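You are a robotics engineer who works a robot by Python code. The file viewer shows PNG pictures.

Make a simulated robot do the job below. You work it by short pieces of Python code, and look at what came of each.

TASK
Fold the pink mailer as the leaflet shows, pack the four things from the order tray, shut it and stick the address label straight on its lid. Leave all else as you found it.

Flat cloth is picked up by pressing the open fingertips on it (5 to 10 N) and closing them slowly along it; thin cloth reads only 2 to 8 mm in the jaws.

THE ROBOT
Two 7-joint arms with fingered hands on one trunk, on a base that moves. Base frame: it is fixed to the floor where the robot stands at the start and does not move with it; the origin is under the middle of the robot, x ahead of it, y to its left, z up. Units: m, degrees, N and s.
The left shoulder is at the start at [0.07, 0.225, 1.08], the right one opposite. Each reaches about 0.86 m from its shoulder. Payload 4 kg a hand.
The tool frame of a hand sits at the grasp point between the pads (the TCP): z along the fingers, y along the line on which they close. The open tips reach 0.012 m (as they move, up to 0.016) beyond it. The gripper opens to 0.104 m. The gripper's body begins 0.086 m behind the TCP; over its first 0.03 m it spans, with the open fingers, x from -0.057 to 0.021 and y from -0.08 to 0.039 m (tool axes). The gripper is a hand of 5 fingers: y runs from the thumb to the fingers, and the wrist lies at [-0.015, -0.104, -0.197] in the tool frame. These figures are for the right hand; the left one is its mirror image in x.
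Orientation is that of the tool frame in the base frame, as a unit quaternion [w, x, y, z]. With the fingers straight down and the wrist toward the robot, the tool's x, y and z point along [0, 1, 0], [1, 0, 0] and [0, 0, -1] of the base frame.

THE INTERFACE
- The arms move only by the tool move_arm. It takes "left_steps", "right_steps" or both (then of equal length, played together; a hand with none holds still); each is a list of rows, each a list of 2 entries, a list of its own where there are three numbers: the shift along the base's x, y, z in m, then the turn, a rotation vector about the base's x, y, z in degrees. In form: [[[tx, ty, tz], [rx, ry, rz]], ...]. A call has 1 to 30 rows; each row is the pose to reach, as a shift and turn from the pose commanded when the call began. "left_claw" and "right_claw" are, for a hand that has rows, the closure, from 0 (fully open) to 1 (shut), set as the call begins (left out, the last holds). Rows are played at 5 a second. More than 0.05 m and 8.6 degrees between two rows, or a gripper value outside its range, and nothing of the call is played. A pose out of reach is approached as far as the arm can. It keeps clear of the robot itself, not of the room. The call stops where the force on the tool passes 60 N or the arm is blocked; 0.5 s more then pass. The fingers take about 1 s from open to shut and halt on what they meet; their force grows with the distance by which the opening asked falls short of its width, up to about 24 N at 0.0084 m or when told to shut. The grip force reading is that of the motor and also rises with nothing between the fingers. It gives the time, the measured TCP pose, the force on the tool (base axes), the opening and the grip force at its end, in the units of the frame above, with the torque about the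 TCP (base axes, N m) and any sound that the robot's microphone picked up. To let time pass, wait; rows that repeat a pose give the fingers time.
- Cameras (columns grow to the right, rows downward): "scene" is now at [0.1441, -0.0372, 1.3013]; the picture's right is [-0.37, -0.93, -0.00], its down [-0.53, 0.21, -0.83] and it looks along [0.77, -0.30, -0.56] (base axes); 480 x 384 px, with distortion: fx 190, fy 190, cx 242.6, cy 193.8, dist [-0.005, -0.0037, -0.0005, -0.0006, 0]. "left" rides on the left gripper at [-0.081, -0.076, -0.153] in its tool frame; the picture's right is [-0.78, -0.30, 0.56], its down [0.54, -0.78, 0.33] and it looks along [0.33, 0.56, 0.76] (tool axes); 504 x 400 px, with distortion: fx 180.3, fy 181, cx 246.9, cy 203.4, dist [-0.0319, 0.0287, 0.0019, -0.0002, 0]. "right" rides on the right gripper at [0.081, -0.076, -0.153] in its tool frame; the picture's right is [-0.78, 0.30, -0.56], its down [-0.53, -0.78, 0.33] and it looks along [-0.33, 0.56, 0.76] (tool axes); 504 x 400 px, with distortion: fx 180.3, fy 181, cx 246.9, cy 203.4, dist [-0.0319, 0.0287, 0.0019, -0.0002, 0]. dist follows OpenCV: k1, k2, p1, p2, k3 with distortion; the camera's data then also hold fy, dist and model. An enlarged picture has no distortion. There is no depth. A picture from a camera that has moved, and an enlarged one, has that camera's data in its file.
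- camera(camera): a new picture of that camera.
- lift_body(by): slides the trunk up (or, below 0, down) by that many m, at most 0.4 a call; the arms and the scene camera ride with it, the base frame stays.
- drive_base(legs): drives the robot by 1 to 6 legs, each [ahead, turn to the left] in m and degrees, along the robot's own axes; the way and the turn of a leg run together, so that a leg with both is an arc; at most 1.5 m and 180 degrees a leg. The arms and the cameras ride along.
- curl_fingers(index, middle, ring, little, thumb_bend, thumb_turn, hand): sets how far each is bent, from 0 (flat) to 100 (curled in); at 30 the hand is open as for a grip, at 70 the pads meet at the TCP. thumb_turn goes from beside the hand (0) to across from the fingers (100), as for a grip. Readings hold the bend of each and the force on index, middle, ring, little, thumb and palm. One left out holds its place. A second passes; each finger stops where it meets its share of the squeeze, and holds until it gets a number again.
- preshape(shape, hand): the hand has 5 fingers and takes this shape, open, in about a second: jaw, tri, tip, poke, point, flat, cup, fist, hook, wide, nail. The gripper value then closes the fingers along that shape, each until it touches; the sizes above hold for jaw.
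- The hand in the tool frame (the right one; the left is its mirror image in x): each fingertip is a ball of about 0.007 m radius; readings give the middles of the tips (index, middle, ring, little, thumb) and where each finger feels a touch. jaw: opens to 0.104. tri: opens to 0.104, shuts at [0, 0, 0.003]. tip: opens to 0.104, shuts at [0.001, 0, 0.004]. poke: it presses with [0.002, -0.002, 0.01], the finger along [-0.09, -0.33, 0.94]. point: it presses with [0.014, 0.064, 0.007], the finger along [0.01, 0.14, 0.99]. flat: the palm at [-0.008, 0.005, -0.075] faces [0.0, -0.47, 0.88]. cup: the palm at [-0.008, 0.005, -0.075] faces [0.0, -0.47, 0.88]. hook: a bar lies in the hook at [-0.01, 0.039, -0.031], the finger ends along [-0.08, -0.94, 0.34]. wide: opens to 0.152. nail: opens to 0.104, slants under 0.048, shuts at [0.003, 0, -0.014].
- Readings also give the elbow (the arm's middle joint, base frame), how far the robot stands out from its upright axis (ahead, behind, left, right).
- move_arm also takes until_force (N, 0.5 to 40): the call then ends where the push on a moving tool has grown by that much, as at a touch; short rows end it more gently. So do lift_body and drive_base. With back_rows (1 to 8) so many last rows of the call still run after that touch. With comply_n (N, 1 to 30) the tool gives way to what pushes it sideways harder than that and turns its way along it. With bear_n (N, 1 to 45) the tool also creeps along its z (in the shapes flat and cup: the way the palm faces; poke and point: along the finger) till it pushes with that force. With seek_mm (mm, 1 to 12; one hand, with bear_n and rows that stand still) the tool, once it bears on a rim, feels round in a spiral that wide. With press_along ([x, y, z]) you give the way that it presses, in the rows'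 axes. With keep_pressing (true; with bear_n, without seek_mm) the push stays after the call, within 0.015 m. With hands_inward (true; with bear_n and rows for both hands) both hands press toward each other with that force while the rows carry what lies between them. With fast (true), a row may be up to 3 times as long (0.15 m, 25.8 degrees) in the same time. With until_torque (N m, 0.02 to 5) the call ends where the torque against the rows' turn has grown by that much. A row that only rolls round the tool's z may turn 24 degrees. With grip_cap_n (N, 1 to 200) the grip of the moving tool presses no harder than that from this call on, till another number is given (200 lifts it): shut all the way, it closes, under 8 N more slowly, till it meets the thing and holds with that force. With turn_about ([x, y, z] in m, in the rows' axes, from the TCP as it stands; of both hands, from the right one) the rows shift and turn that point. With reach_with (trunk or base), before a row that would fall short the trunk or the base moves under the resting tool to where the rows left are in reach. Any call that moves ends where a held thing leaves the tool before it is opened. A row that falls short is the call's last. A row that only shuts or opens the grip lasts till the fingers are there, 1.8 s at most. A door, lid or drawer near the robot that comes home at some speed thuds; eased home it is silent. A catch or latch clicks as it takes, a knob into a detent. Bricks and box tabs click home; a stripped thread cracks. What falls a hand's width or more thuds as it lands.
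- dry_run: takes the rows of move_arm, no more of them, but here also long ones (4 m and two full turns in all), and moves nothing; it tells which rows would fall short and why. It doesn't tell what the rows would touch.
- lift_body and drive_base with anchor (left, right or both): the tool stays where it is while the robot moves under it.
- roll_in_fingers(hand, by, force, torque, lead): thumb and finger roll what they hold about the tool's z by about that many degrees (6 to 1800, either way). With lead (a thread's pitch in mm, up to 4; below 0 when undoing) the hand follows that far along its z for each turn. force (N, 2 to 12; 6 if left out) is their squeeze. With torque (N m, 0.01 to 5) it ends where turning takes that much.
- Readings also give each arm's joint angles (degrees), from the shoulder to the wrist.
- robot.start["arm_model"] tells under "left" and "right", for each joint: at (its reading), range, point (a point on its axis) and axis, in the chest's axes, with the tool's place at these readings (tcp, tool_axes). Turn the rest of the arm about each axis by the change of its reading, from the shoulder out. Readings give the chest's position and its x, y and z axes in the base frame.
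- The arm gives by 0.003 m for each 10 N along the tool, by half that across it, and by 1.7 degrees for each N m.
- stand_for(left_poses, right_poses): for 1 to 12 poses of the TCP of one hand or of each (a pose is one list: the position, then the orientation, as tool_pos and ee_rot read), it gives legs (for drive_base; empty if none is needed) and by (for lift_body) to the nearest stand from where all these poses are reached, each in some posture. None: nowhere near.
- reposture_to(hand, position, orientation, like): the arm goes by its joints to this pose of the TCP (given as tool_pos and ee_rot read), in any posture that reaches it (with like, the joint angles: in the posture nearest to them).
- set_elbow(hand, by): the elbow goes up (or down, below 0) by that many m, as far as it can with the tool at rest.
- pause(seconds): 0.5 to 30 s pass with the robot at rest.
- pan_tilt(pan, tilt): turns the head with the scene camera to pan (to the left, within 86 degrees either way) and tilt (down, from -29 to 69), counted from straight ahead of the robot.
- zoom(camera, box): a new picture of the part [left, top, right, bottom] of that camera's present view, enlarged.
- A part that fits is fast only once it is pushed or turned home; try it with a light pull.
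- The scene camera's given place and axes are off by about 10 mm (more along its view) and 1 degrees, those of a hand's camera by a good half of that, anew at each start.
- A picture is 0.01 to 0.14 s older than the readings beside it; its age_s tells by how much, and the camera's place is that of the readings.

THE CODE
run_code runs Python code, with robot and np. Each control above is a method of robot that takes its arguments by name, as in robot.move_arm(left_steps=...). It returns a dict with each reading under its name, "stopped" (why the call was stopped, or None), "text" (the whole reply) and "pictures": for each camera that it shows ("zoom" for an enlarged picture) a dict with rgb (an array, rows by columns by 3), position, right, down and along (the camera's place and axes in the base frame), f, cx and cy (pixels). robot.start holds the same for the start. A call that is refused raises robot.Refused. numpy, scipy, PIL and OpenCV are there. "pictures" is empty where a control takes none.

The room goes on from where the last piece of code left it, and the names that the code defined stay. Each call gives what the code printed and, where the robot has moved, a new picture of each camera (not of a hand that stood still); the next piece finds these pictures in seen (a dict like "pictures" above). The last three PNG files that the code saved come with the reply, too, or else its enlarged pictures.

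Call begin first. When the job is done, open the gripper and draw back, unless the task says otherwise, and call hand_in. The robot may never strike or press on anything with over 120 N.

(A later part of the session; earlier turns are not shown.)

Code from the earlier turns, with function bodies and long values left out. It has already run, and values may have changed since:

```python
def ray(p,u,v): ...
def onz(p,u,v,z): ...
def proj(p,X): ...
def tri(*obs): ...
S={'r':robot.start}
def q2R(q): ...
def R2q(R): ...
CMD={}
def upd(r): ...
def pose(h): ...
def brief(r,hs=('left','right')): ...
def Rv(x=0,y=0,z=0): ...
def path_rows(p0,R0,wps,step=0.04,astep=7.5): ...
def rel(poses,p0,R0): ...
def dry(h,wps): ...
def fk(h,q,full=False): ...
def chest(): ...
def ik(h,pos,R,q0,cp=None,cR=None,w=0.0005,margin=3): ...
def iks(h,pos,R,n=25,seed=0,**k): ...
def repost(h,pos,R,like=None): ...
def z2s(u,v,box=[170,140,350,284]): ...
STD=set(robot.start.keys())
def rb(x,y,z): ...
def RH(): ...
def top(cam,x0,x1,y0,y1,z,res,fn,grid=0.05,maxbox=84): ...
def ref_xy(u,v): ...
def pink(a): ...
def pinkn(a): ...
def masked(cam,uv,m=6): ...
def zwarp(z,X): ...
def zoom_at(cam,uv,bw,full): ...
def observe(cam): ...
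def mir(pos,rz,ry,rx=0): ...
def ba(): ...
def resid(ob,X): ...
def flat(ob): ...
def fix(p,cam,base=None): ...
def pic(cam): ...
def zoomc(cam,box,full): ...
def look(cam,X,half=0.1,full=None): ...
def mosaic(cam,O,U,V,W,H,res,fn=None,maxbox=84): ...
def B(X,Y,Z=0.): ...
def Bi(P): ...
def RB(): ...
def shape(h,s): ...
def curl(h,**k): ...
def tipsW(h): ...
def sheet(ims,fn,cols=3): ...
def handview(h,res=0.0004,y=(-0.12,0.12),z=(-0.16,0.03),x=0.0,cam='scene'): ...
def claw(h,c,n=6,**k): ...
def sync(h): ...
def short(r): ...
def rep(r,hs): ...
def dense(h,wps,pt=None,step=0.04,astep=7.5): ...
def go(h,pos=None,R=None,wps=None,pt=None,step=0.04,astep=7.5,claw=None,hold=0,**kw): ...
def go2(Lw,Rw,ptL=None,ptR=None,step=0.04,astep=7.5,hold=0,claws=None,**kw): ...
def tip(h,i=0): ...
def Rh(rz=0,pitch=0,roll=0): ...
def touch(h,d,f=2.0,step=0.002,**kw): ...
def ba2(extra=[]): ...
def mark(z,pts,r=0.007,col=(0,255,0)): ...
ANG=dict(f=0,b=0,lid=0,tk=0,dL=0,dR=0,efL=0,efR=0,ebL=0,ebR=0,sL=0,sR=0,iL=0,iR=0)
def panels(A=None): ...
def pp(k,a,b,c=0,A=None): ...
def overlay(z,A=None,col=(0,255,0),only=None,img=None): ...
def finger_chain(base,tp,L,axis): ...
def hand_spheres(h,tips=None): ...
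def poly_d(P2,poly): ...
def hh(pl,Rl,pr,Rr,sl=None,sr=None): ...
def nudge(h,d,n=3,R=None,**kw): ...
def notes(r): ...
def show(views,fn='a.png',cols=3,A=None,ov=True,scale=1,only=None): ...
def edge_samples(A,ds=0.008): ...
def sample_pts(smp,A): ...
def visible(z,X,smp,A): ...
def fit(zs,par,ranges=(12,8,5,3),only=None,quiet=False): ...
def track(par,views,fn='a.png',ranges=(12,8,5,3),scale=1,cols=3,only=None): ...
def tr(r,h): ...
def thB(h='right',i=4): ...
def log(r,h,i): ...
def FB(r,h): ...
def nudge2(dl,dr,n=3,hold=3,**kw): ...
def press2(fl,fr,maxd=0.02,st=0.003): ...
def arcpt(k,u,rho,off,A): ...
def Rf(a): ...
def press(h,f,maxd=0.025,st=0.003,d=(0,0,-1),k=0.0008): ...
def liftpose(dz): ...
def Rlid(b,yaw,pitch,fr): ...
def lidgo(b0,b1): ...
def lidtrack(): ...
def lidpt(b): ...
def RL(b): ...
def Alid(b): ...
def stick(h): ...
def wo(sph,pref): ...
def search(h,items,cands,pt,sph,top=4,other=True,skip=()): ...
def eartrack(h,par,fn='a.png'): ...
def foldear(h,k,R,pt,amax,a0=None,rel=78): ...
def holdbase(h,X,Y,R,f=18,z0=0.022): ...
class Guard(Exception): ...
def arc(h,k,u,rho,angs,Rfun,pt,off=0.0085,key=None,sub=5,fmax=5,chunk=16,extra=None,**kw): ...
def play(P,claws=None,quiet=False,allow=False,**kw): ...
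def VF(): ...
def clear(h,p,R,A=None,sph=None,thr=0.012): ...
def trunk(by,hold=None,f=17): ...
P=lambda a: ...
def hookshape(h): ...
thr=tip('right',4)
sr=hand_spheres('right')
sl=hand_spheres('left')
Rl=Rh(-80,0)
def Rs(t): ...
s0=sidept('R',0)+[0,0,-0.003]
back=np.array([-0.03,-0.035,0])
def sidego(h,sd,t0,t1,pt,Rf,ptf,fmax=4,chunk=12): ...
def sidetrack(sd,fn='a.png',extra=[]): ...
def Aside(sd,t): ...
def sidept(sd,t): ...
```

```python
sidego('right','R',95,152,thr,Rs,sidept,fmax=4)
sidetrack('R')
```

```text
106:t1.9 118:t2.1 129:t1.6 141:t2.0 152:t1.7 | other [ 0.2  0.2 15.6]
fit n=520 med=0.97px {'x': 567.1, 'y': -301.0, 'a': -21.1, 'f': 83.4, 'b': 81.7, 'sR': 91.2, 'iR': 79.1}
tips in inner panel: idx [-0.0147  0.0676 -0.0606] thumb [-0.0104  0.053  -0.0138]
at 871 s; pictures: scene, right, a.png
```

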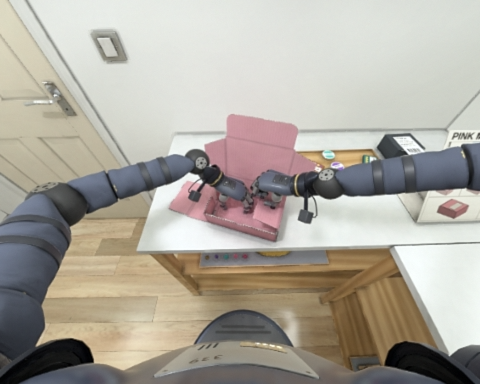

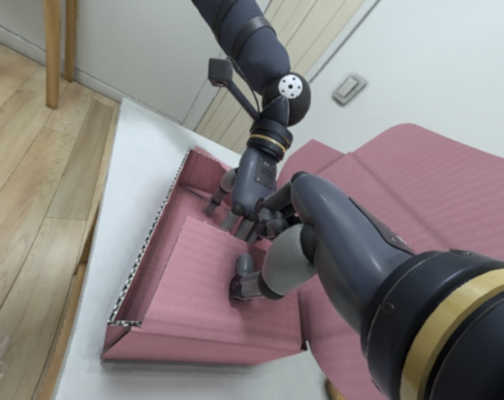

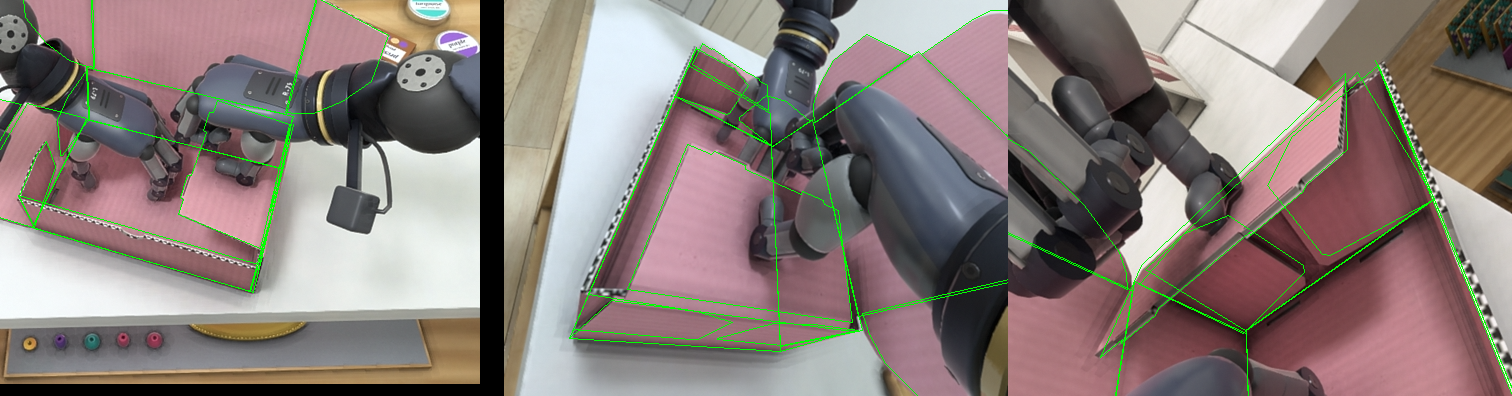

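```python
def Arel(t): return {'sR':float(np.interp(t,[0,1],[89,55])),'iR':float(np.interp(t,[0,1],[78,35]))}
r=go('right',wps=[(pp('iR',-0.012,0.057,-0.0085,Arel(t)),Rs(100)) for t in np.linspace(0.1,1,10)],pt=thr,hold=3,step=0.015)
ANG.update(sR=62,iR=42)
sidetrack('R')
```

```text
t874 | r tcpB [-0.0056 -0.1424  0.1246] idxB [-0.0154 -0.168   0.1758] F [-0.2 -0.4  1.6] ff [0.1, 1.9, 0.0, 0.0, 0.0, 0.0] w 0.0340 
   >> left_touch: [[-0.01, 0.0364, 0.0114], [0.0066, 0.0352, 0.0125], -, -, [-0.0038, -0.0411, 0.0113]]
   >> right_touch: [-, [-0.01, 0.0053, -0.0242], -, -, -]
fit n=439 med=0.88px {'x': 567.4, 'y': -301.0, 'a': -20.9, 'f': 83.0, 'b': 82.6, 'sR': 54.4, 'iR': 51.6}
tips in inner panel: idx [-0.0165  0.101  -0.0323] thumb [-0.0134  0.0525 -0.0254]
at 874 s; pictures: scene, right, a.png
```

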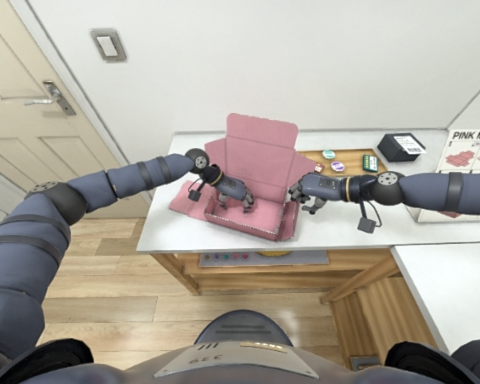

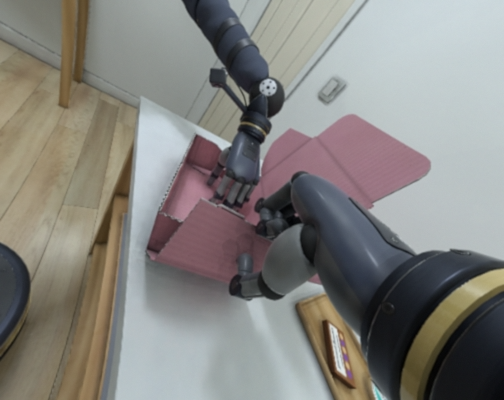

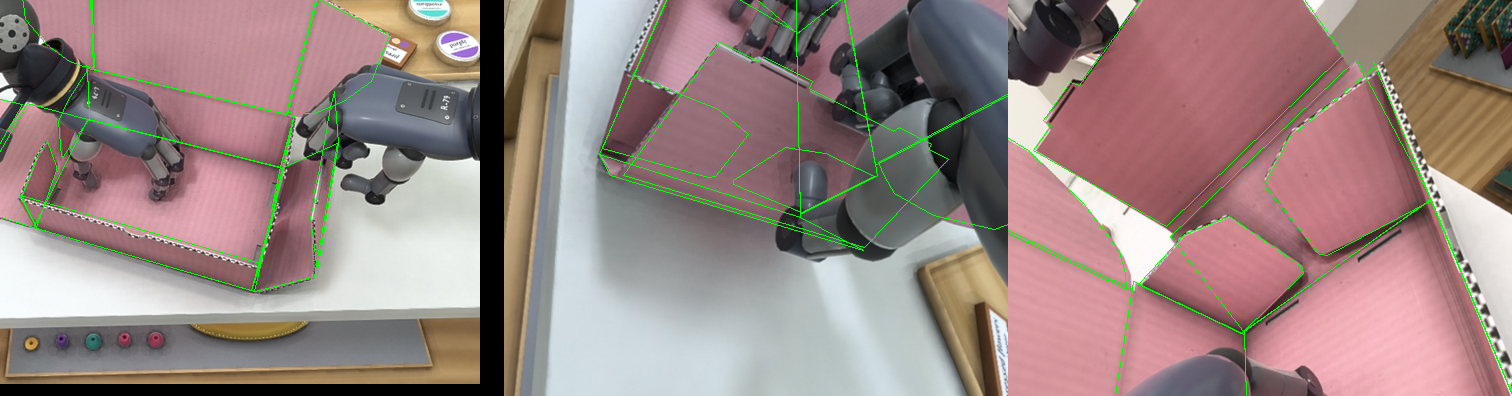

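```python
go('right',CMD['right'][0]+RB().apply([0,-0.03,0.05]),quiet=True)
shape('right','jaw'); claw('right',0.35)
def jawtips(h,c):
    T=np.array([[0.006,0.0585-0.0505*c,0.0035],[-0.011,0.059-0.051*c,0.0045],[-0.028,0.06-0.051*c,0.0005],[-0.043,0.057-0.047*c,-0.019+0.007*c],[0,-0.0585+0.0505*c,0.0026]])
    return T*([1,1,1] if h=='right' else [-1,1,1])
def jawpose(sd,F,T,X=-0.012):
    """F,T: (|Y|,z) of finger and thumb tip centres"""
    sg=1 if sd=='L' else -1; F=np.array(F);T=np.array(T); d=np.linalg.norm(F-T); c=float(np.clip((0.117-d)/0.101,0,1))
    pitch=np.degrees(np.arctan2(F[1]-T[1],T[0]-F[0])); R=Rh(-90*sg,pitch); m=(F+T)/2
    return B(X,sg*m[0],m[1])-R.apply([0,0,0.0035]),R,c
def Fin(sd,s,i,rho,off=0.0085):
    q=Bi(pp('i'+sd,0,rho,-off,{'s'+sd:s,'i'+sd:i})); return np.array([abs(q[1]),q[2]])
def rollplan(sd,s0,i0):
    out=[]
    for s,i in [(s0-8,i0-4)]+[(s0+(90-s0)*t,i0+(70-i0)*t) for t in(0,.33,.66,1)]+[(90,80)]:
        F=Fin(sd,s,i,0.057); a=np.radians(np.interp(i+s,[100,170],[28,25])); out.append((s,i,F,F+0.081*np.array([np.cos(a),-np.sin(a)])))
    for i,zt in((92,0.056),(105,0.052),(120,0.046),(135,0.039),(150,0.032),(162,0.027),(172,0.024),(180,0.023)):
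        out.append((90,i,Fin(sd,90,i,0.056),np.array([0.1185+0.0088,zt])))
    return out
zs=track(['sR','iR'],[('scene',B(0.0,-0.08,0.05),0.24),('right',B(0,-0.15,0.07),0.14),('left',B(0,-0.13,0.06),0.14)],ranges=(12,8,5,3),fn=None)
PL=rollplan('R',ANG['sR'],ANG['iR'])
for s,i,F,T in PL:
    p,R,c=jawpose('R',F,T); sp=hand_spheres('right',jawtips('right',c))
    print(round(s),round(i),round(c,2),clear('right',p,R,{'sR':s,'iR':i},sp,0.008),hh(*pose('left'),p,R,sl,sp))
dry('right',[jawpose('R',F,T)[:2] for s,i,F,T in PL])
```

```text
right jaw [32.0, 35.0, 33.0, 42.0, 34.0, 98.0] [[0.0058, 0.0554, 0.0041], [-0.0102, 0.0523, 0.0035], [-0.0291, 0.0545, 0.0007], [-0.0446, 0.0468, -0.015], [0.0013, -0.0589, 0.0017]] 0.0948
right claw 0.35 w 0.0707 [44.0, 44.0, 44.0, 44.0, 42.0, 99.0] [0.0064, 0.0405, 0.0032] [-0.0005, -0.0418, 0.003] [0.0, 0.1, 0.0, 0.1, 0.1, 0.1] [-0.7, -0.7, 0.4]
   >> left_touch: [[-0.0095, 0.0366, 0.0123], [0.0061, 0.0354, 0.012], -, -, [-0.004, -0.0405, 0.0097]]
fit n=450 med=1.00px {'sR': 58.5, 'iR': 40.5}
50 36 0.36 {'iR': (-6, 'mid1-')} (168, 'mid0', 'mid2')
58 40 0.36 {'iR': (-3, 'mid1-')} (151, 'mid0', 'mid2')
69 50 0.36 {'iR': (0, 'mid2-')} (122, 'mid0', 'mid2')
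79 60 0.36 {'iR': (0, 'mid2-')} (91, 'mid0', 'mid2')
90 70 0.36 {'iR': (0, 'mid2-')} (58, 'mid0', 'mid2')
90 80 0.36 {'sR': (7, 'th2-'), 'iR': (0, 'mid2-')} (50, 'mid0', 'mid2')
90 92 0.4 {'efR': (2, 'th2-'), 'sR': (0, 'th2-'), 'iR': (0, 'mid2-')} (43, 'mid0', 'mid2')
90 105 0.43 {'efR': (2, 'th2-'), 'sR': (0, 'th2-'), 'iR': (0, 'mid2-')} (35, 'mid0', 'mid1')
90 120 0.48 {'efR': (2, 'th2-'), 'sR': (0, 'th2-'), 'iR': (0, 'mid2-')} (29, 'mid0', 'mid1')
90 135 0.56 {'efR': (2, 'th2-'), 'sR': (0, 'th2-'), 'iR': (0, 'mid2-')} (29, 'mid0', 'mid1')
90 150 0.67 {'efR': (2, 'th2-'), 'sR': (0, 'th2-'), 'iR': (0, 'mid2-')} (33, 'mid0', 'mid0')
90 162 0.76 {'efR': (2, 'th2-'), 'sR': (0, 'th2-'), 'iR': (1, 'mid2-')} (35, 'mid0', 'mid0')
90 172 0.85 {'efR': (2, 'th2-'), 'sR': (0, 'th2-'), 'iR': (1, 'mid2-')} (41, 'mid0', 'mid0')
90 180 0.93 {'efR': (2, 'th2-'), 'ebR': (5, 'rng2+'), 'sR': (0, 'th2-'), 'iR': (1, 'idx2-')} (46, 'mid0', 'mid0')
every row is in reach
right fingertips at the last pose, as now bent (base frame): [[0.523, -0.366, 0.841], [0.54, -0.371, 0.841], [0.554, -0.376, 0.845], [0.57, -0.38, 0.858], [0.5, -0.444, 0.842]]
at 878 s; pictures: scene, right, 1188_zoom.png, 1190_zoom.png, 1192_zoom.png
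```

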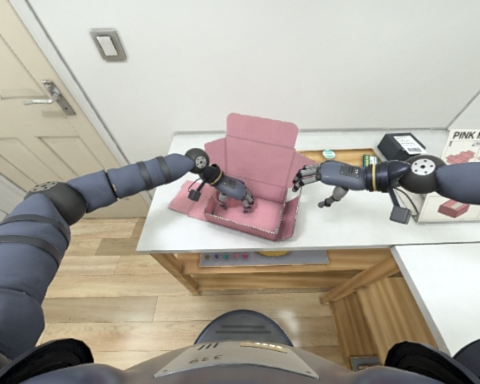

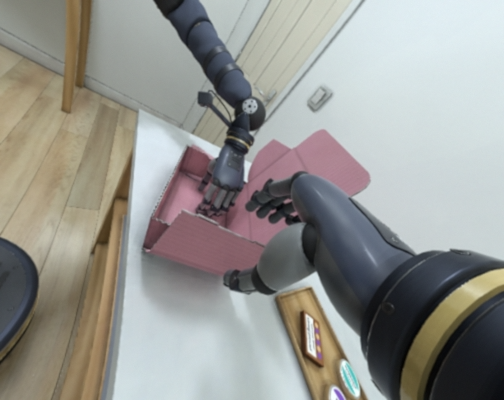

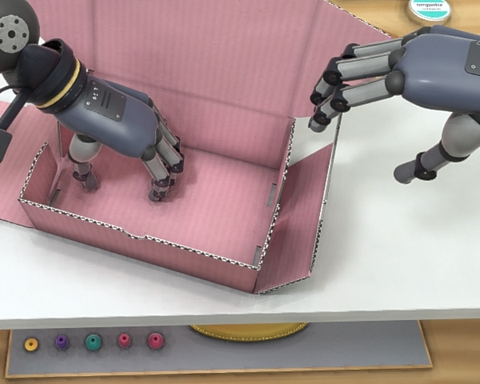

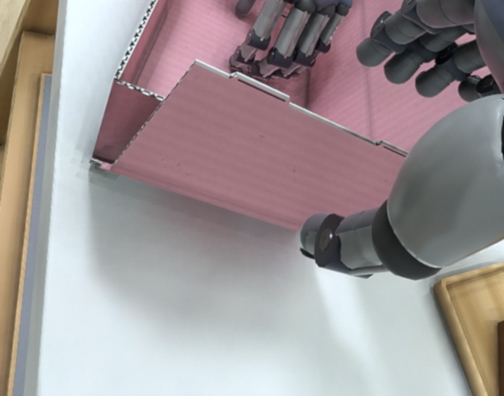

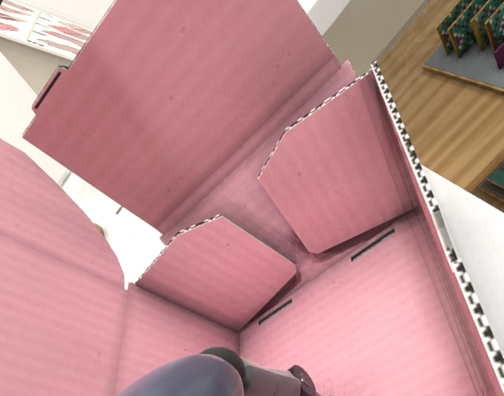

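```python
def rollrun(h,sd,PL,fmax=7,X=-0.012):
    oh='left' if h=='right' else 'right'
    for s,i,F,T in PL:
        p,R,c=jawpose(sd,F,T,X)
        r=go(h,p,R,step=0.006,astep=3,claw=c,hold=3,quiet=True); ANG.update({'s'+sd:s,'i'+sd:i})
        ff=r[h+'_finger forces']; t=Bi(tipsW(h))
        print('s%.0f i%.0f c%.2f'%(s,i,c),'ff',ff[:5],'F',FB(r,h).round(1),'mid',t[1][1:].round(4),'th',t[4][1:].round(4),'oth',FB(r,oh).round(1),[l for l in r['text'].split('\n') if 'sound' in l or 'click' in l or 'heard' in l])
        if max(ff)>fmax: raise Guard('force')
    return r
p,R,c=jawpose('R',*PL[0][2:])
go('right',wps=[(p+RB().apply([0,-0.012,0.05]),R),(p+RB().apply([0,-0.012,0]),None)],step=0.02,quiet=True)
rollrun('right','R',PL[1:9])
sidetrack('R')
```

```text
s58 i40 c0.36 ff [0.0, 0.0, 0.0, 0.1, 0.0] F [-0.  -0.2  0.1] mid [-0.1611  0.1293] th [-0.2318  0.092 ] oth [-0.3  0.6 15.9] []
s69 i50 c0.36 ff [0.2, 0.0, 0.0, 0.0, 0.0] F [ 0.1 -0.1  0.2] mid [-0.1272  0.1323] th [-0.1983  0.0957] oth [-0.4  0.2 15.6] []
s79 i60 c0.36 ff [0.7, 0.0, 0.0, 0.0, 0.1] F [ 0.1 -0.7 -0. ] mid [-0.0956  0.1264] th [-0.1673  0.091 ] oth [ 0.1  0.7 15.7] []
s90 i70 c0.36 ff [0.0, 1.6, 0.0, 0.0, 0.0] F [ 0.1 -1.3  1.3] mid [-0.064   0.1127] th [-0.1381  0.0774] oth [ 0.2  0.6 15.6] []
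s90 i80 c0.36 ff [0.0, 1.7, 0.0, 0.0, 0.1] F [-0.2 -0.3  1.5] mid [-0.0591  0.1032] th [-0.1336  0.0675] oth [ 0.1  0.4 15.3] []
s90 i92 c0.40 ff [0.0, 1.7, 0.0, 0.0, 0.1] F [ 0.3 -0.5  1.8] mid [-0.0573  0.0898] th [-0.1287  0.0572] oth [ 0.2  0.6 15.6] []
s90 i105 c0.43 ff [0.1, 2.6, 0.1, 0.1, 0.0] F [ 0.4 -0.4  2.6] mid [-0.0574  0.0773] th [-0.1291  0.0533] oth [ 0.3  0.5 15.5] []
s90 i120 c0.48 ff [0.4, 1.5, 0.3, 0.0, 1.8] F [-0.7 -2.   4. ] mid [-0.0616  0.0613] th [-0.1262  0.0477] oth [ 0.4  0.4 15.4] []
fit n=326 med=0.92px {'x': 566.0, 'y': -302.7, 'a': -21.0, 'f': 84.5, 'b': 82.5, 'sR': 91.9, 'iR': 120.3}
tips in inner panel: idx [-0.0165  0.0536 -0.0118] thumb [-0.0106  0.0067  0.0357]
at 893 s; pictures: scene, right, a.png
```

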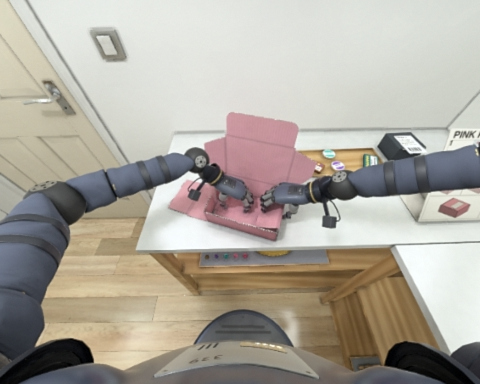

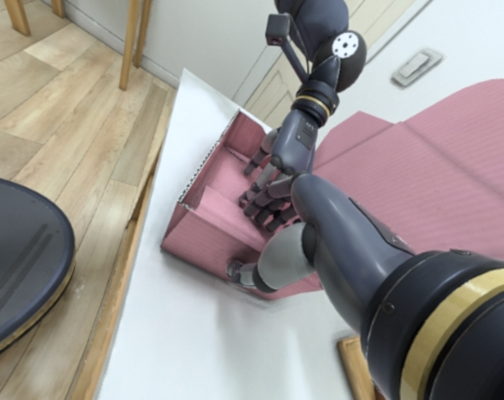

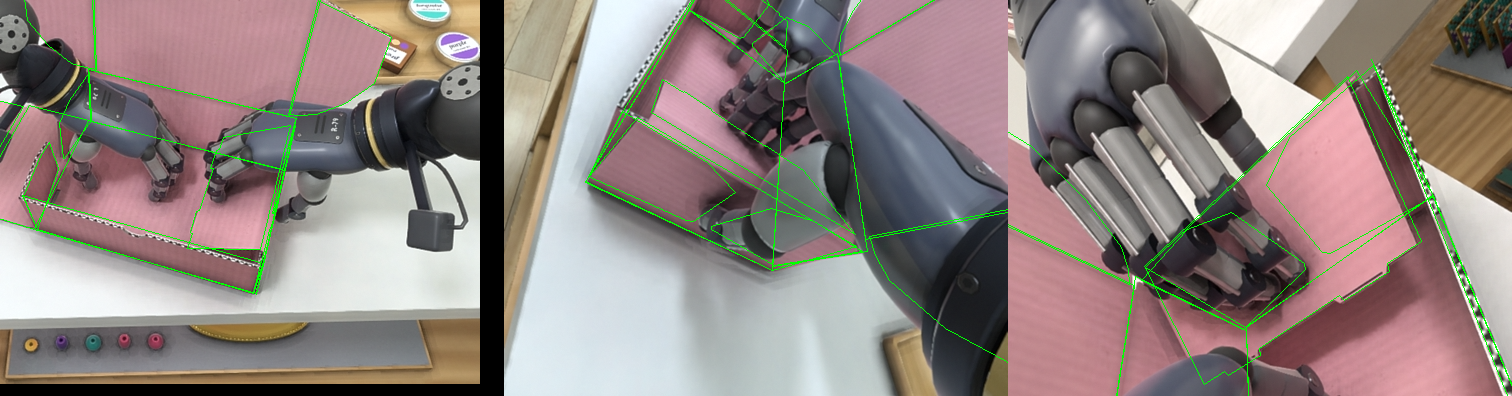

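```python
PL=rollplan('R',58,40)
r=rollrun('right','R',PL[9:12],fmax=10)
sidetrack('R')
```

```text
s90 i135 c0.56 ff [1.4, 1.6, 0.0, 0.0, 0.4] F [-0.2 -0.5  4.9] mid [-0.0675  0.0484] th [-0.1252  0.0416] oth [ 0.4  0.1 15.6] []
s90 i150 c0.67 ff [4.7, 3.2, 0.0, 0.0, 1.2] F [0.1 2.5 8.8] mid [-0.0719  0.0403] th [-0.1254  0.038 ] oth [ 0.6  0.2 15.4] []
s90 i162 c0.76 ff [6.2, 4.9, 0.5, 0.1, 0.4] F [ 0.3  5.8 12.4] mid [-0.0743  0.037 ] th [-0.1263  0.0351] oth [ 1.3 -0.4 15.4] []
fit n=333 med=0.74px {'x': 565.8, 'y': -302.3, 'a': -21.2, 'f': 84.4, 'b': 82.4, 'sR': 90.2, 'iR': 146.0}
tips in inner panel: idx [-0.0155  0.0565 -0.0064] thumb [-0.0099  0.03    0.0368]
at 897 s; pictures: scene, right, a.png
```

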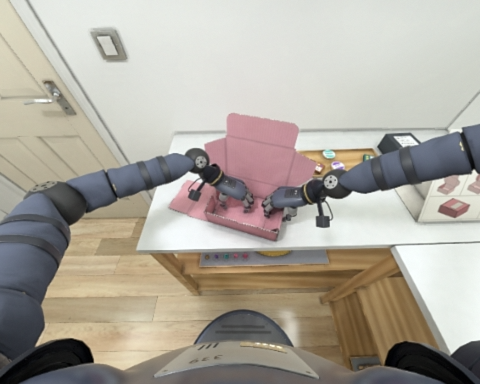

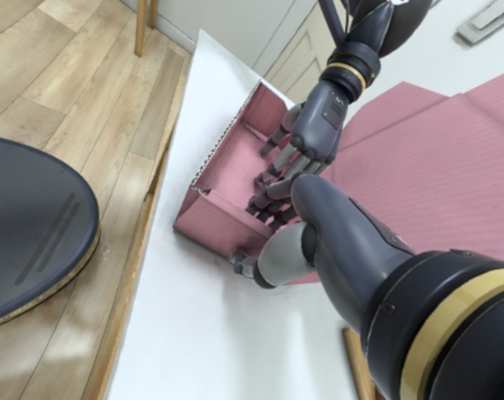

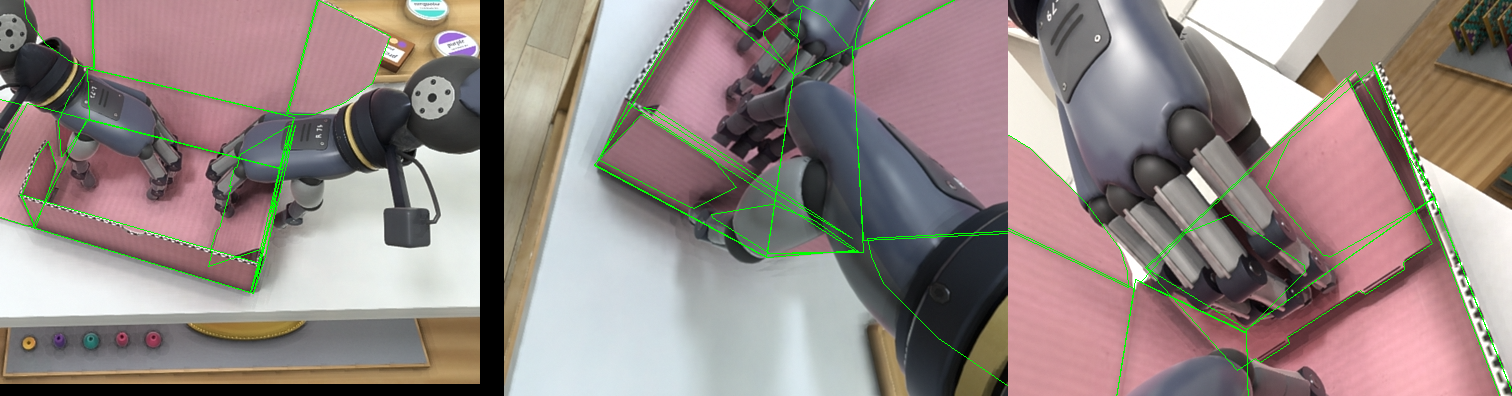

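```python
X=B(-0.078,-0.112,0.07); Xb=B(0.078,-0.112,0.07)
sheet([look('right',X,0.03)['rgb'],look('left',X,0.035)['rgb'],look('scene',X,0.05)['rgb'],look('scene',Xb,0.05)['rgb'],look('left',B(-0.04,-0.07,0.01),0.05)['rgb'],look('right',Xb,0.04)['rgb']],'a.png')
```

```text
at 897 s; pictures: a.png
```

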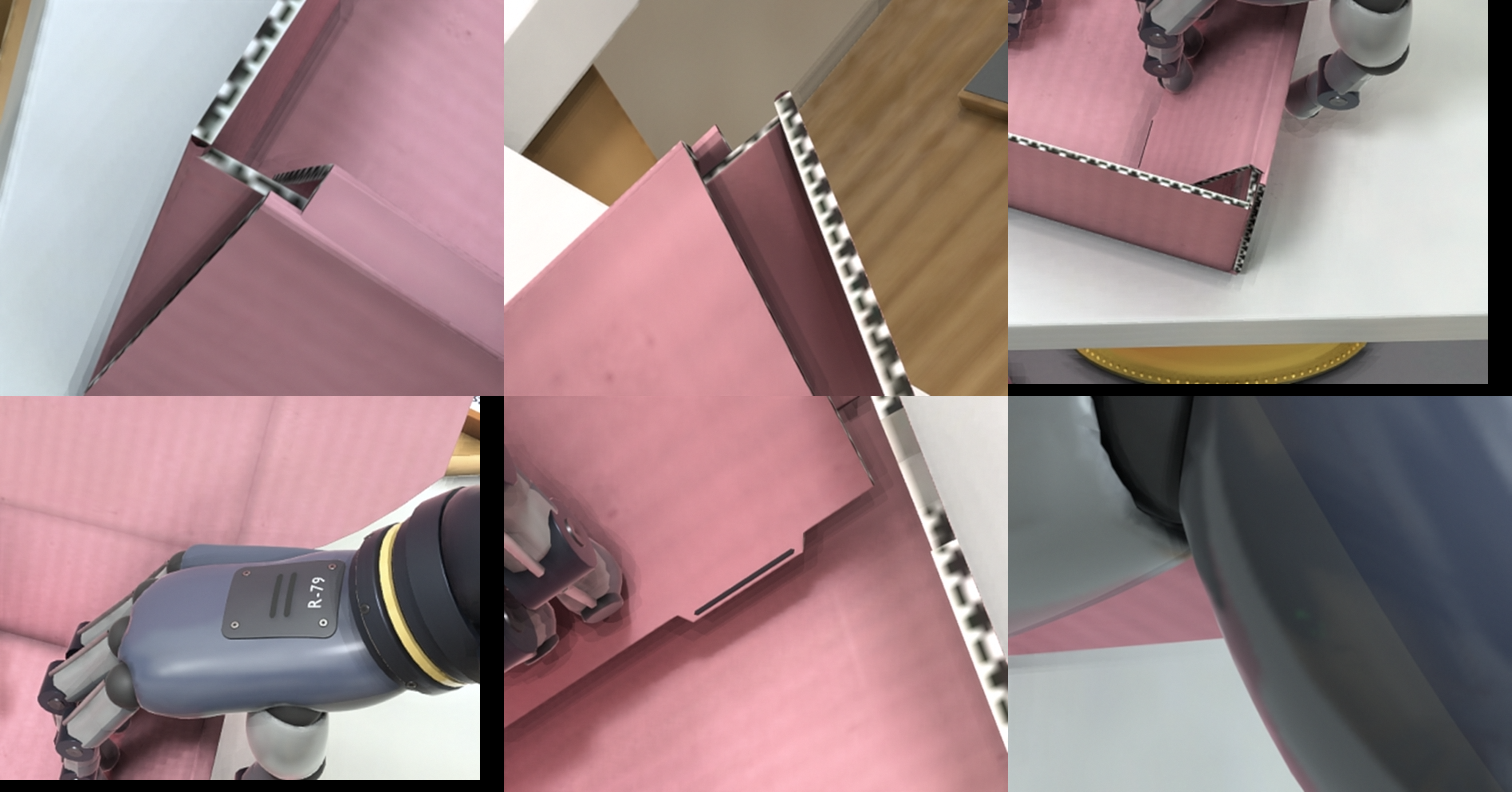

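```python
r=upd(robot.pause(seconds=1)); p,R=pose('right')
print(r['right_finger forces'],FB(r,'right'),RB().inv().apply(r['right_ft_torque']),r['right_bend'],r['right_width'])
for t,c in zip(r['right_touch'],r['right_fingertips']):
    print(None if t is None else Bi(p+R.apply(t)),Bi(p+R.apply(c)))
zl=look('left',B(-0.06,-0.09,0.04),0.075); zsn=look('scene',B(-0.05,-0.09,0.04),0.06); zr=look('right',B(-0.06,-0.1,0.05),0.06)
sheet([overlay(z,only=['iR','sR','efR','f']) for z in(zl,zsn,zr)],'a.png')
```

```text
[6.2, 4.7, 0.6, 0.0, 0.5, 0.1] [ 0.0832  5.6743 11.87  ] [ 0.3117 -0.0292  0.04  ] [53.0, 54.0, 54.0, 58.0, 57.0, 100.0] 0.0398
[-0.0153 -0.0794  0.0335] [-0.0156 -0.0761  0.0371]
[ 0.0018 -0.0786  0.0326] [ 0.0017 -0.0747  0.037 ]
[ 0.019  -0.0804  0.0374] [ 0.0189 -0.0765  0.0407]
None [ 0.0335 -0.0802  0.053 ]
[-0.0101 -0.1193  0.0337] [-0.01   -0.1267  0.0351]
at 898 s; pictures: scene, a.png
```

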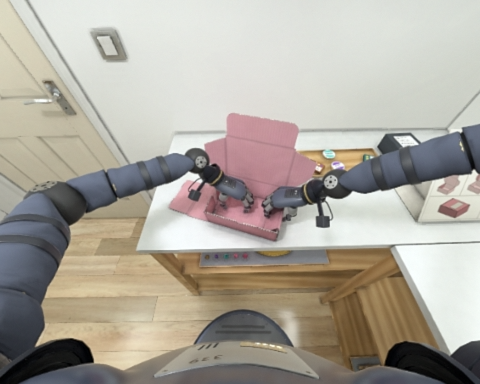

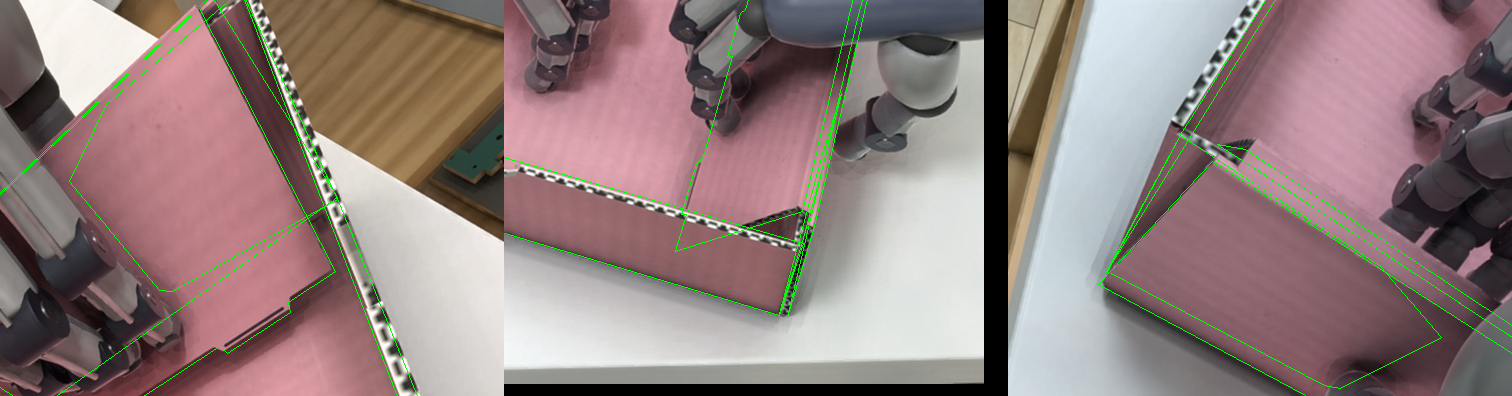

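```python
def step(sd,s,i,zt,rho=0.056,toff=0.0085):
    return (s,i,Fin(sd,s,i,rho),np.array([0.1185+zt/np.tan(np.radians(s))+toff,zt]))
r=rollrun('right','R',[step('R',89,140,0.04),step('R',86,130,0.044),step('R',83,128,0.046)],fmax=12)
X=B(-0.078,-0.118,0.07)
sidetrack('R',fn=None)
sheet([overlay(z,only=['iR','sR','efR','f']) for z in(look('right',X,0.04),look('left',B(-0.06,-0.09,0.04),0.075),look('scene',X,0.05))],'a.png')
```

```text
s89 i140 c0.60 ff [0.6, 0.5, 0.1, 0.0, 3.1] F [ 0.5 -1.1 -0.6] mid [-0.07    0.0446] th [-0.1257  0.0424] oth [-0.6  0.9 15.8] []
s86 i130 c0.54 ff [0.4, 0.5, 0.0, 0.0, 2.0] F [-0.  -1.5 -0.2] mid [-0.0671  0.055 ] th [-0.1253  0.047 ] oth [ 0.1  0.5 15.7] []
s83 i128 c0.53 ff [0.5, 0.3, 0.1, 0.0, 1.1] F [-0.3 -1.1  0.2] mid [-0.0692  0.0596] th [-0.1272  0.0497] oth [-0.   0.5 15.3] []
fit n=309 med=0.53px {'x': 565.9, 'y': -301.8, 'a': -21.1, 'f': 84.3, 'b': 82.6, 'sR': 87.9, 'iR': 128.0}
tips in inner panel: idx [-0.0174  0.0501 -0.0099] thumb [-0.0126  0.0094  0.0323]
at 902 s; pictures: scene, right, a.png
```

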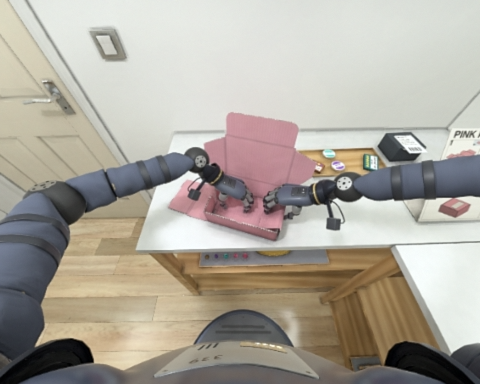

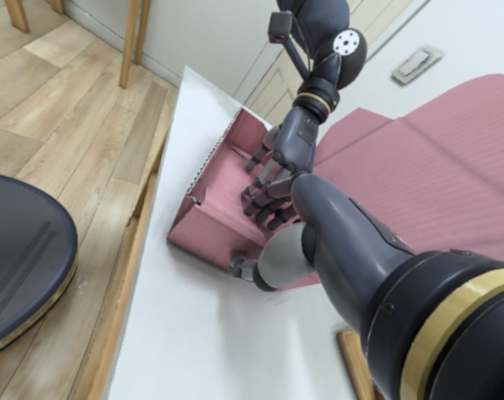

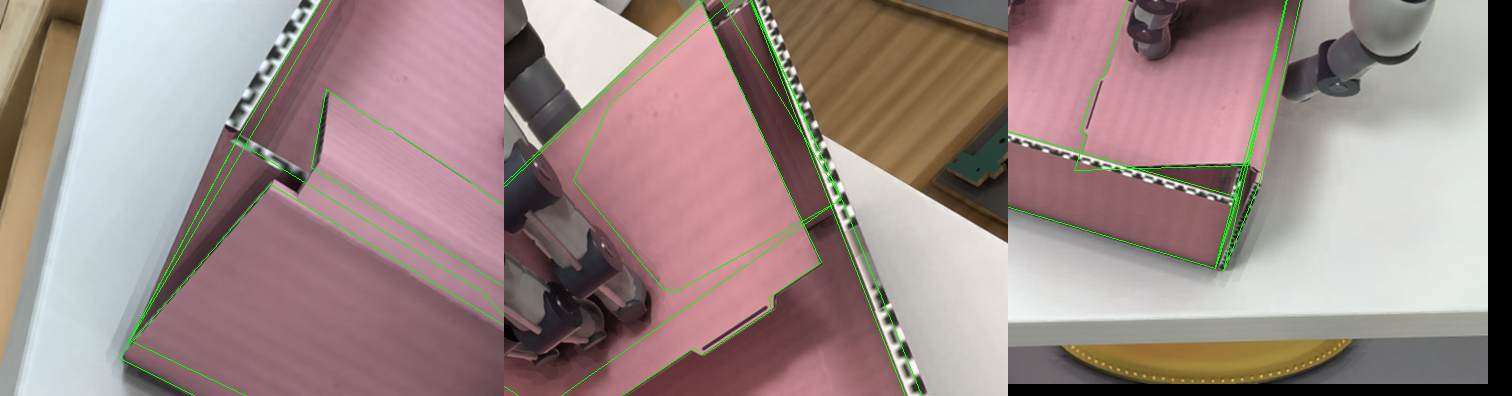

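```python
print(Bi(CMD['right'][0]),Bi(pose('right')[0]),np.degrees((CMD['right'][1]*pose('right')[1].inv()).as_rotvec()),S['r']['right_fingertips'])
sync('right')
r=rollrun('right','R',[step('R',83,128,0.046),step('R',83,138,0.041),step('R',83,146,0.037),step('R',83,154,0.033)],fmax=4.5)
sidetrack('R')
```

```text
[-0.0121 -0.103   0.0563] [-0.0114 -0.103   0.0568] [ 0.0112 -0.2496 -0.0121] [[0.006, 0.033, 0.004], [-0.0113, 0.0331, 0.0044], [-0.0286, 0.0316, -0.0006], [-0.0433, 0.0282, -0.0129], [0.0011, -0.0256, 0.0016]]
s83 i128 c0.53 ff [0.2, 0.2, 0.1, 0.0, 0.8] F [ 0.3 -0.9  0.7] mid [-0.0689  0.058 ] th [-0.128   0.0474] oth [-0.2  0.4 15.9] []
s83 i138 c0.59 ff [0.3, 0.1, 0.3, 0.1, 0.5] F [-0.2 -1.2  1.2] mid [-0.0754  0.0501] th [-0.1274  0.0425] oth [ 0.2  0.5 15.7] []
s83 i146 c0.64 ff [0.7, 0.4, 0.4, 0.0, 0.4] F [-0.3 -1.1  2.1] mid [-0.0802  0.0438] th [-0.1287  0.0393] oth [ 0.2  0.2 15.5] []
s83 i154 c0.70 ff [1.1, 0.2, 0.2, 0.0, 0.7] F [-0.3 -0.8  2.6] mid [-0.0826  0.0398] th [-0.1264  0.0342] oth [ 0.2  0.3 15.3] []
fit n=309 med=0.65px {'x': 565.9, 'y': -302.4, 'a': -21.2, 'f': 84.6, 'b': 82.9, 'sR': 88.5, 'iR': 153.0}
tips in inner panel: idx [-0.0174  0.0519 -0.0076] thumb [-0.0123  0.0353  0.0315]
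at 907 s; pictures: scene, right, a.png
```

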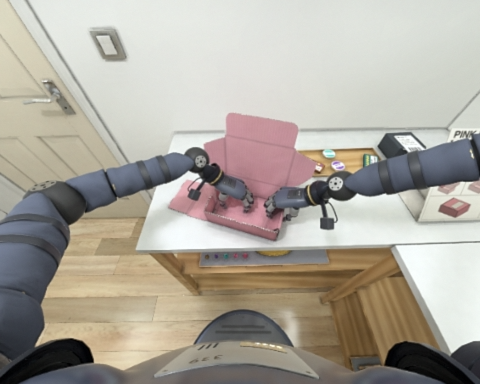

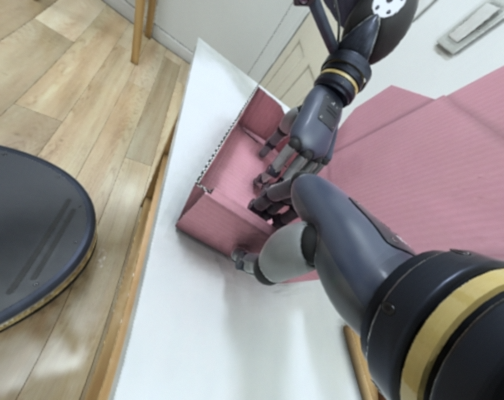

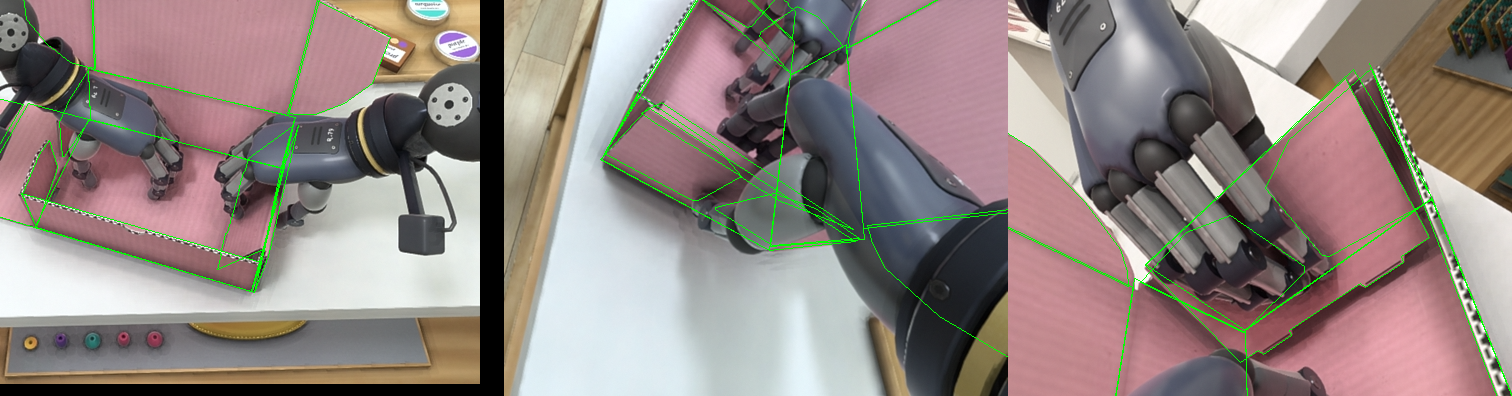

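```python
r=rollrun('right','R',[step('R',84,162,0.03),step('R',85,170,0.027),step('R',86,178,0.025)],fmax=8)
print([l for l in r['text'].split('\n') if l.split(':')[0] not in STD])
sidetrack('R')
```

```text
s84 i162 c0.77 ff [2.9, 1.5, 1.0, 0.0, 5.8] F [-0.1 -2.6  4.6] mid [-0.0896  0.0345] th [-0.1251  0.0337] oth [ 0.2  0.7 15. ] []
s85 i170 c0.84 ff [8.9, 3.7, 1.9, 0.0, 15.6] F [-1.3 -2.   8.2] mid [-0.0926  0.0325] th [-0.1223  0.0329] oth [ 0.9  0.7 15.1] []
Traceback (most recent call last):
  File "code104", line 2, in <module>
    r=rollrun('right','R',[step('R',84,162,0.03),step('R',85,170,0.027),step('R',86,178,0.025)],fmax=8)
  File "code98", line 9, in rollrun
    if max(ff)>fmax: raise Guard('force')
                     ^^^^^^^^^^^^^^^^^^^^
Guard: force
at 910 s; pictures: scene, right
```

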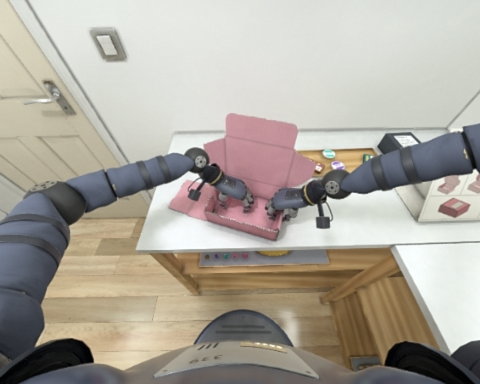

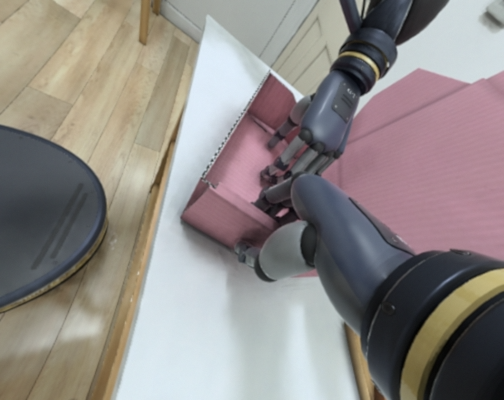

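```python
ANG.update(sR=91,iR=162)
sidetrack('R',fn=None)
X=B(-0.078,-0.115,0.07)
sheet([look('right',X,0.035)['rgb'],overlay(look('left',B(-0.04,-0.09,0.03),0.07),only=['iR','base']),look('left',B(-0.04,-0.09,0.005),0.035)['rgb'],look('scene',B(-0.05,-0.1,0.04),0.05)['rgb']],'a.png',2)
print(S['r']['right_fingertips'],S['r']['right_width'])
```

```text
fit n=350 med=0.60px {'x': 566.3, 'y': -302.2, 'a': -21.3, 'f': 85.5, 'b': 83.3, 'sR': 89.2, 'iR': 169.6}
tips in inner panel: idx [-0.0178  0.0496 -0.0094] thumb [-0.0123  0.044   0.0176]
[[0.0057, 0.017, 0.0023], [-0.011, 0.019, 0.0025], [-0.0271, 0.0188, -0.0011], [-0.0433, 0.0188, -0.0123], [0.0004, -0.0106, 0.0014]] 0.0231
at 910 s; pictures: a.png
```

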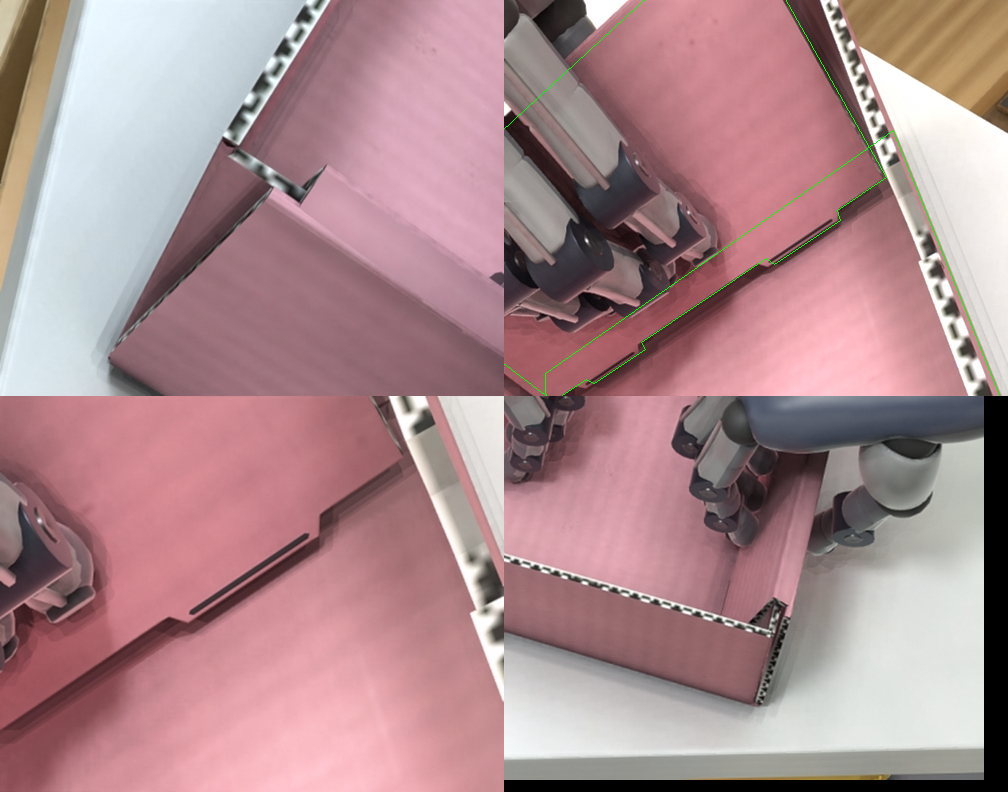

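```python
def say(r,h):
    t=Bi(tipsW(h)); print('ff',r[h+'_finger forces'][:5],'F',FB(r,h).round(1),'w',r[h+'_width'],'mid',t[1][1:].round(4),'th',t[4][1:].round(4),[l for l in r['text'].split('\n') if l.split(':')[0] not in STD and 'touch' not in l and 'mean force' not in l and 'joints allow' not in l])
r=nudge('right',[0,-0.001,0.006],quiet=True); say(r,'right')
r=nudge('right',[0,-0.003,0.0],claw=0.9,hold=4,quiet=True); say(r,'right')
sidetrack('R',fn=None)
sheet([look('right',X,0.035)['rgb'],look('left',B(-0.04,-0.1,0.005),0.035)['rgb']],'a.png',2)
```

```text
ff [6.8, 3.0, 1.9, 0.0, 8.7] F [-0.4  3.3 -0.1] w 0.0201 mid [-0.0946  0.0329] th [-0.1249  0.0341] []
ff [10.8, 5.8, 2.6, 0.8, 14.3] F [0.7 5.7 0.1] w 0.0177 mid [-0.0963  0.0332] th [-0.1227  0.0338] []
fit n=341 med=0.91px {'x': 566.1, 'y': -302.8, 'a': -21.2, 'f': 85.5, 'b': 83.5, 'sR': 89.1, 'iR': 171.0}
tips in inner panel: idx [-0.019   0.0496 -0.0101] thumb [-0.0127  0.0435  0.0157]
at 913 s; pictures: scene, right, a.png
```

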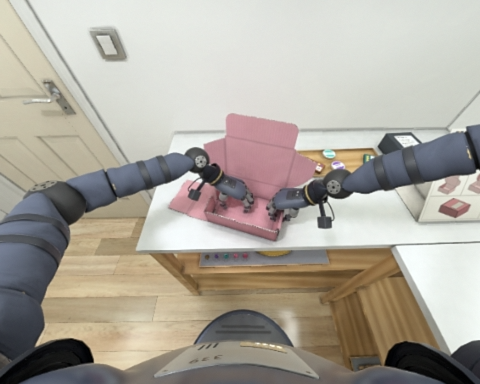

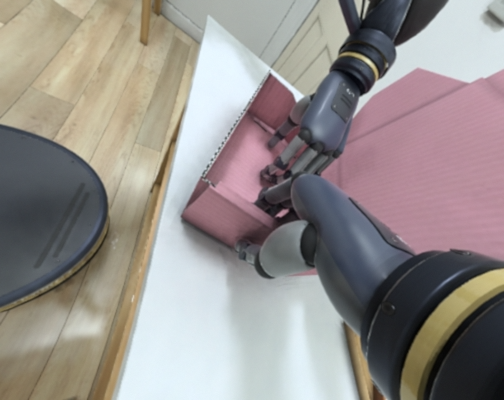

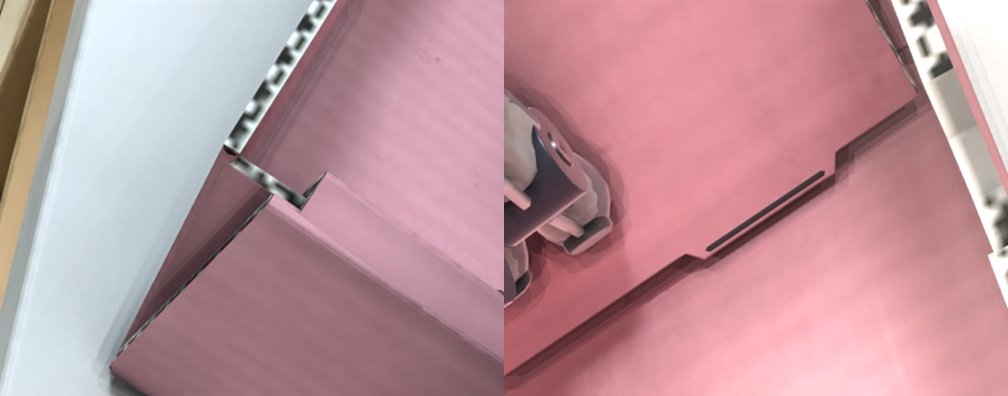

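```python
r=nudge('right',[0,0.003,0.0],claw=0.7,hold=4,quiet=True); say(r,'right')
sync('right')
p,R=CMD['right']; t=Bi(tipsW('right')); print(t[1],t[4])
Rn=Rh(90,0)
r=go('right',B(-0.012,-0.1075,0.0235),Rn,step=0.004,claw=0.66,hold=3,quiet=True); say(r,'right')
print(clear('right',*pose('right'),{'sR':89,'iR':165},None,0.01))
sidetrack('R',fn=None)
sheet([look('right',X,0.05)['rgb'],look('left',B(-0.02,-0.09,0.02),0.06)['rgb']],'a.png',2)
```

```text
ff [0.4, 0.6, 0.0, 0.0, 0.0] F [ 0.2  1.  -0.2] w 0.0305 mid [-0.0901  0.0337] th [-0.136   0.0334] []
[-0.0015 -0.0901  0.0337] [-0.0128 -0.136   0.0334]
ff [0.6, 0.2, 0.0, 0.1, 0.0] F [0.4 0.8 0.8] w 0.0341 mid [-0.0821  0.0192] th [-0.1326  0.022 ] []
{'efR': (7, 'th2-'), 'sR': (5, 'th2-'), 'iR': (6, 'mid2-')}
fit n=341 med=1.03px {'x': 565.9, 'y': -302.8, 'a': -21.2, 'f': 85.7, 'b': 83.3, 'sR': 89.3, 'iR': 184.2}
tips in inner panel: idx [-0.0163  0.0572 -0.0358] thumb [-0.0113  0.0577  0.0153]
at 919 s; pictures: scene, right, a.png
```

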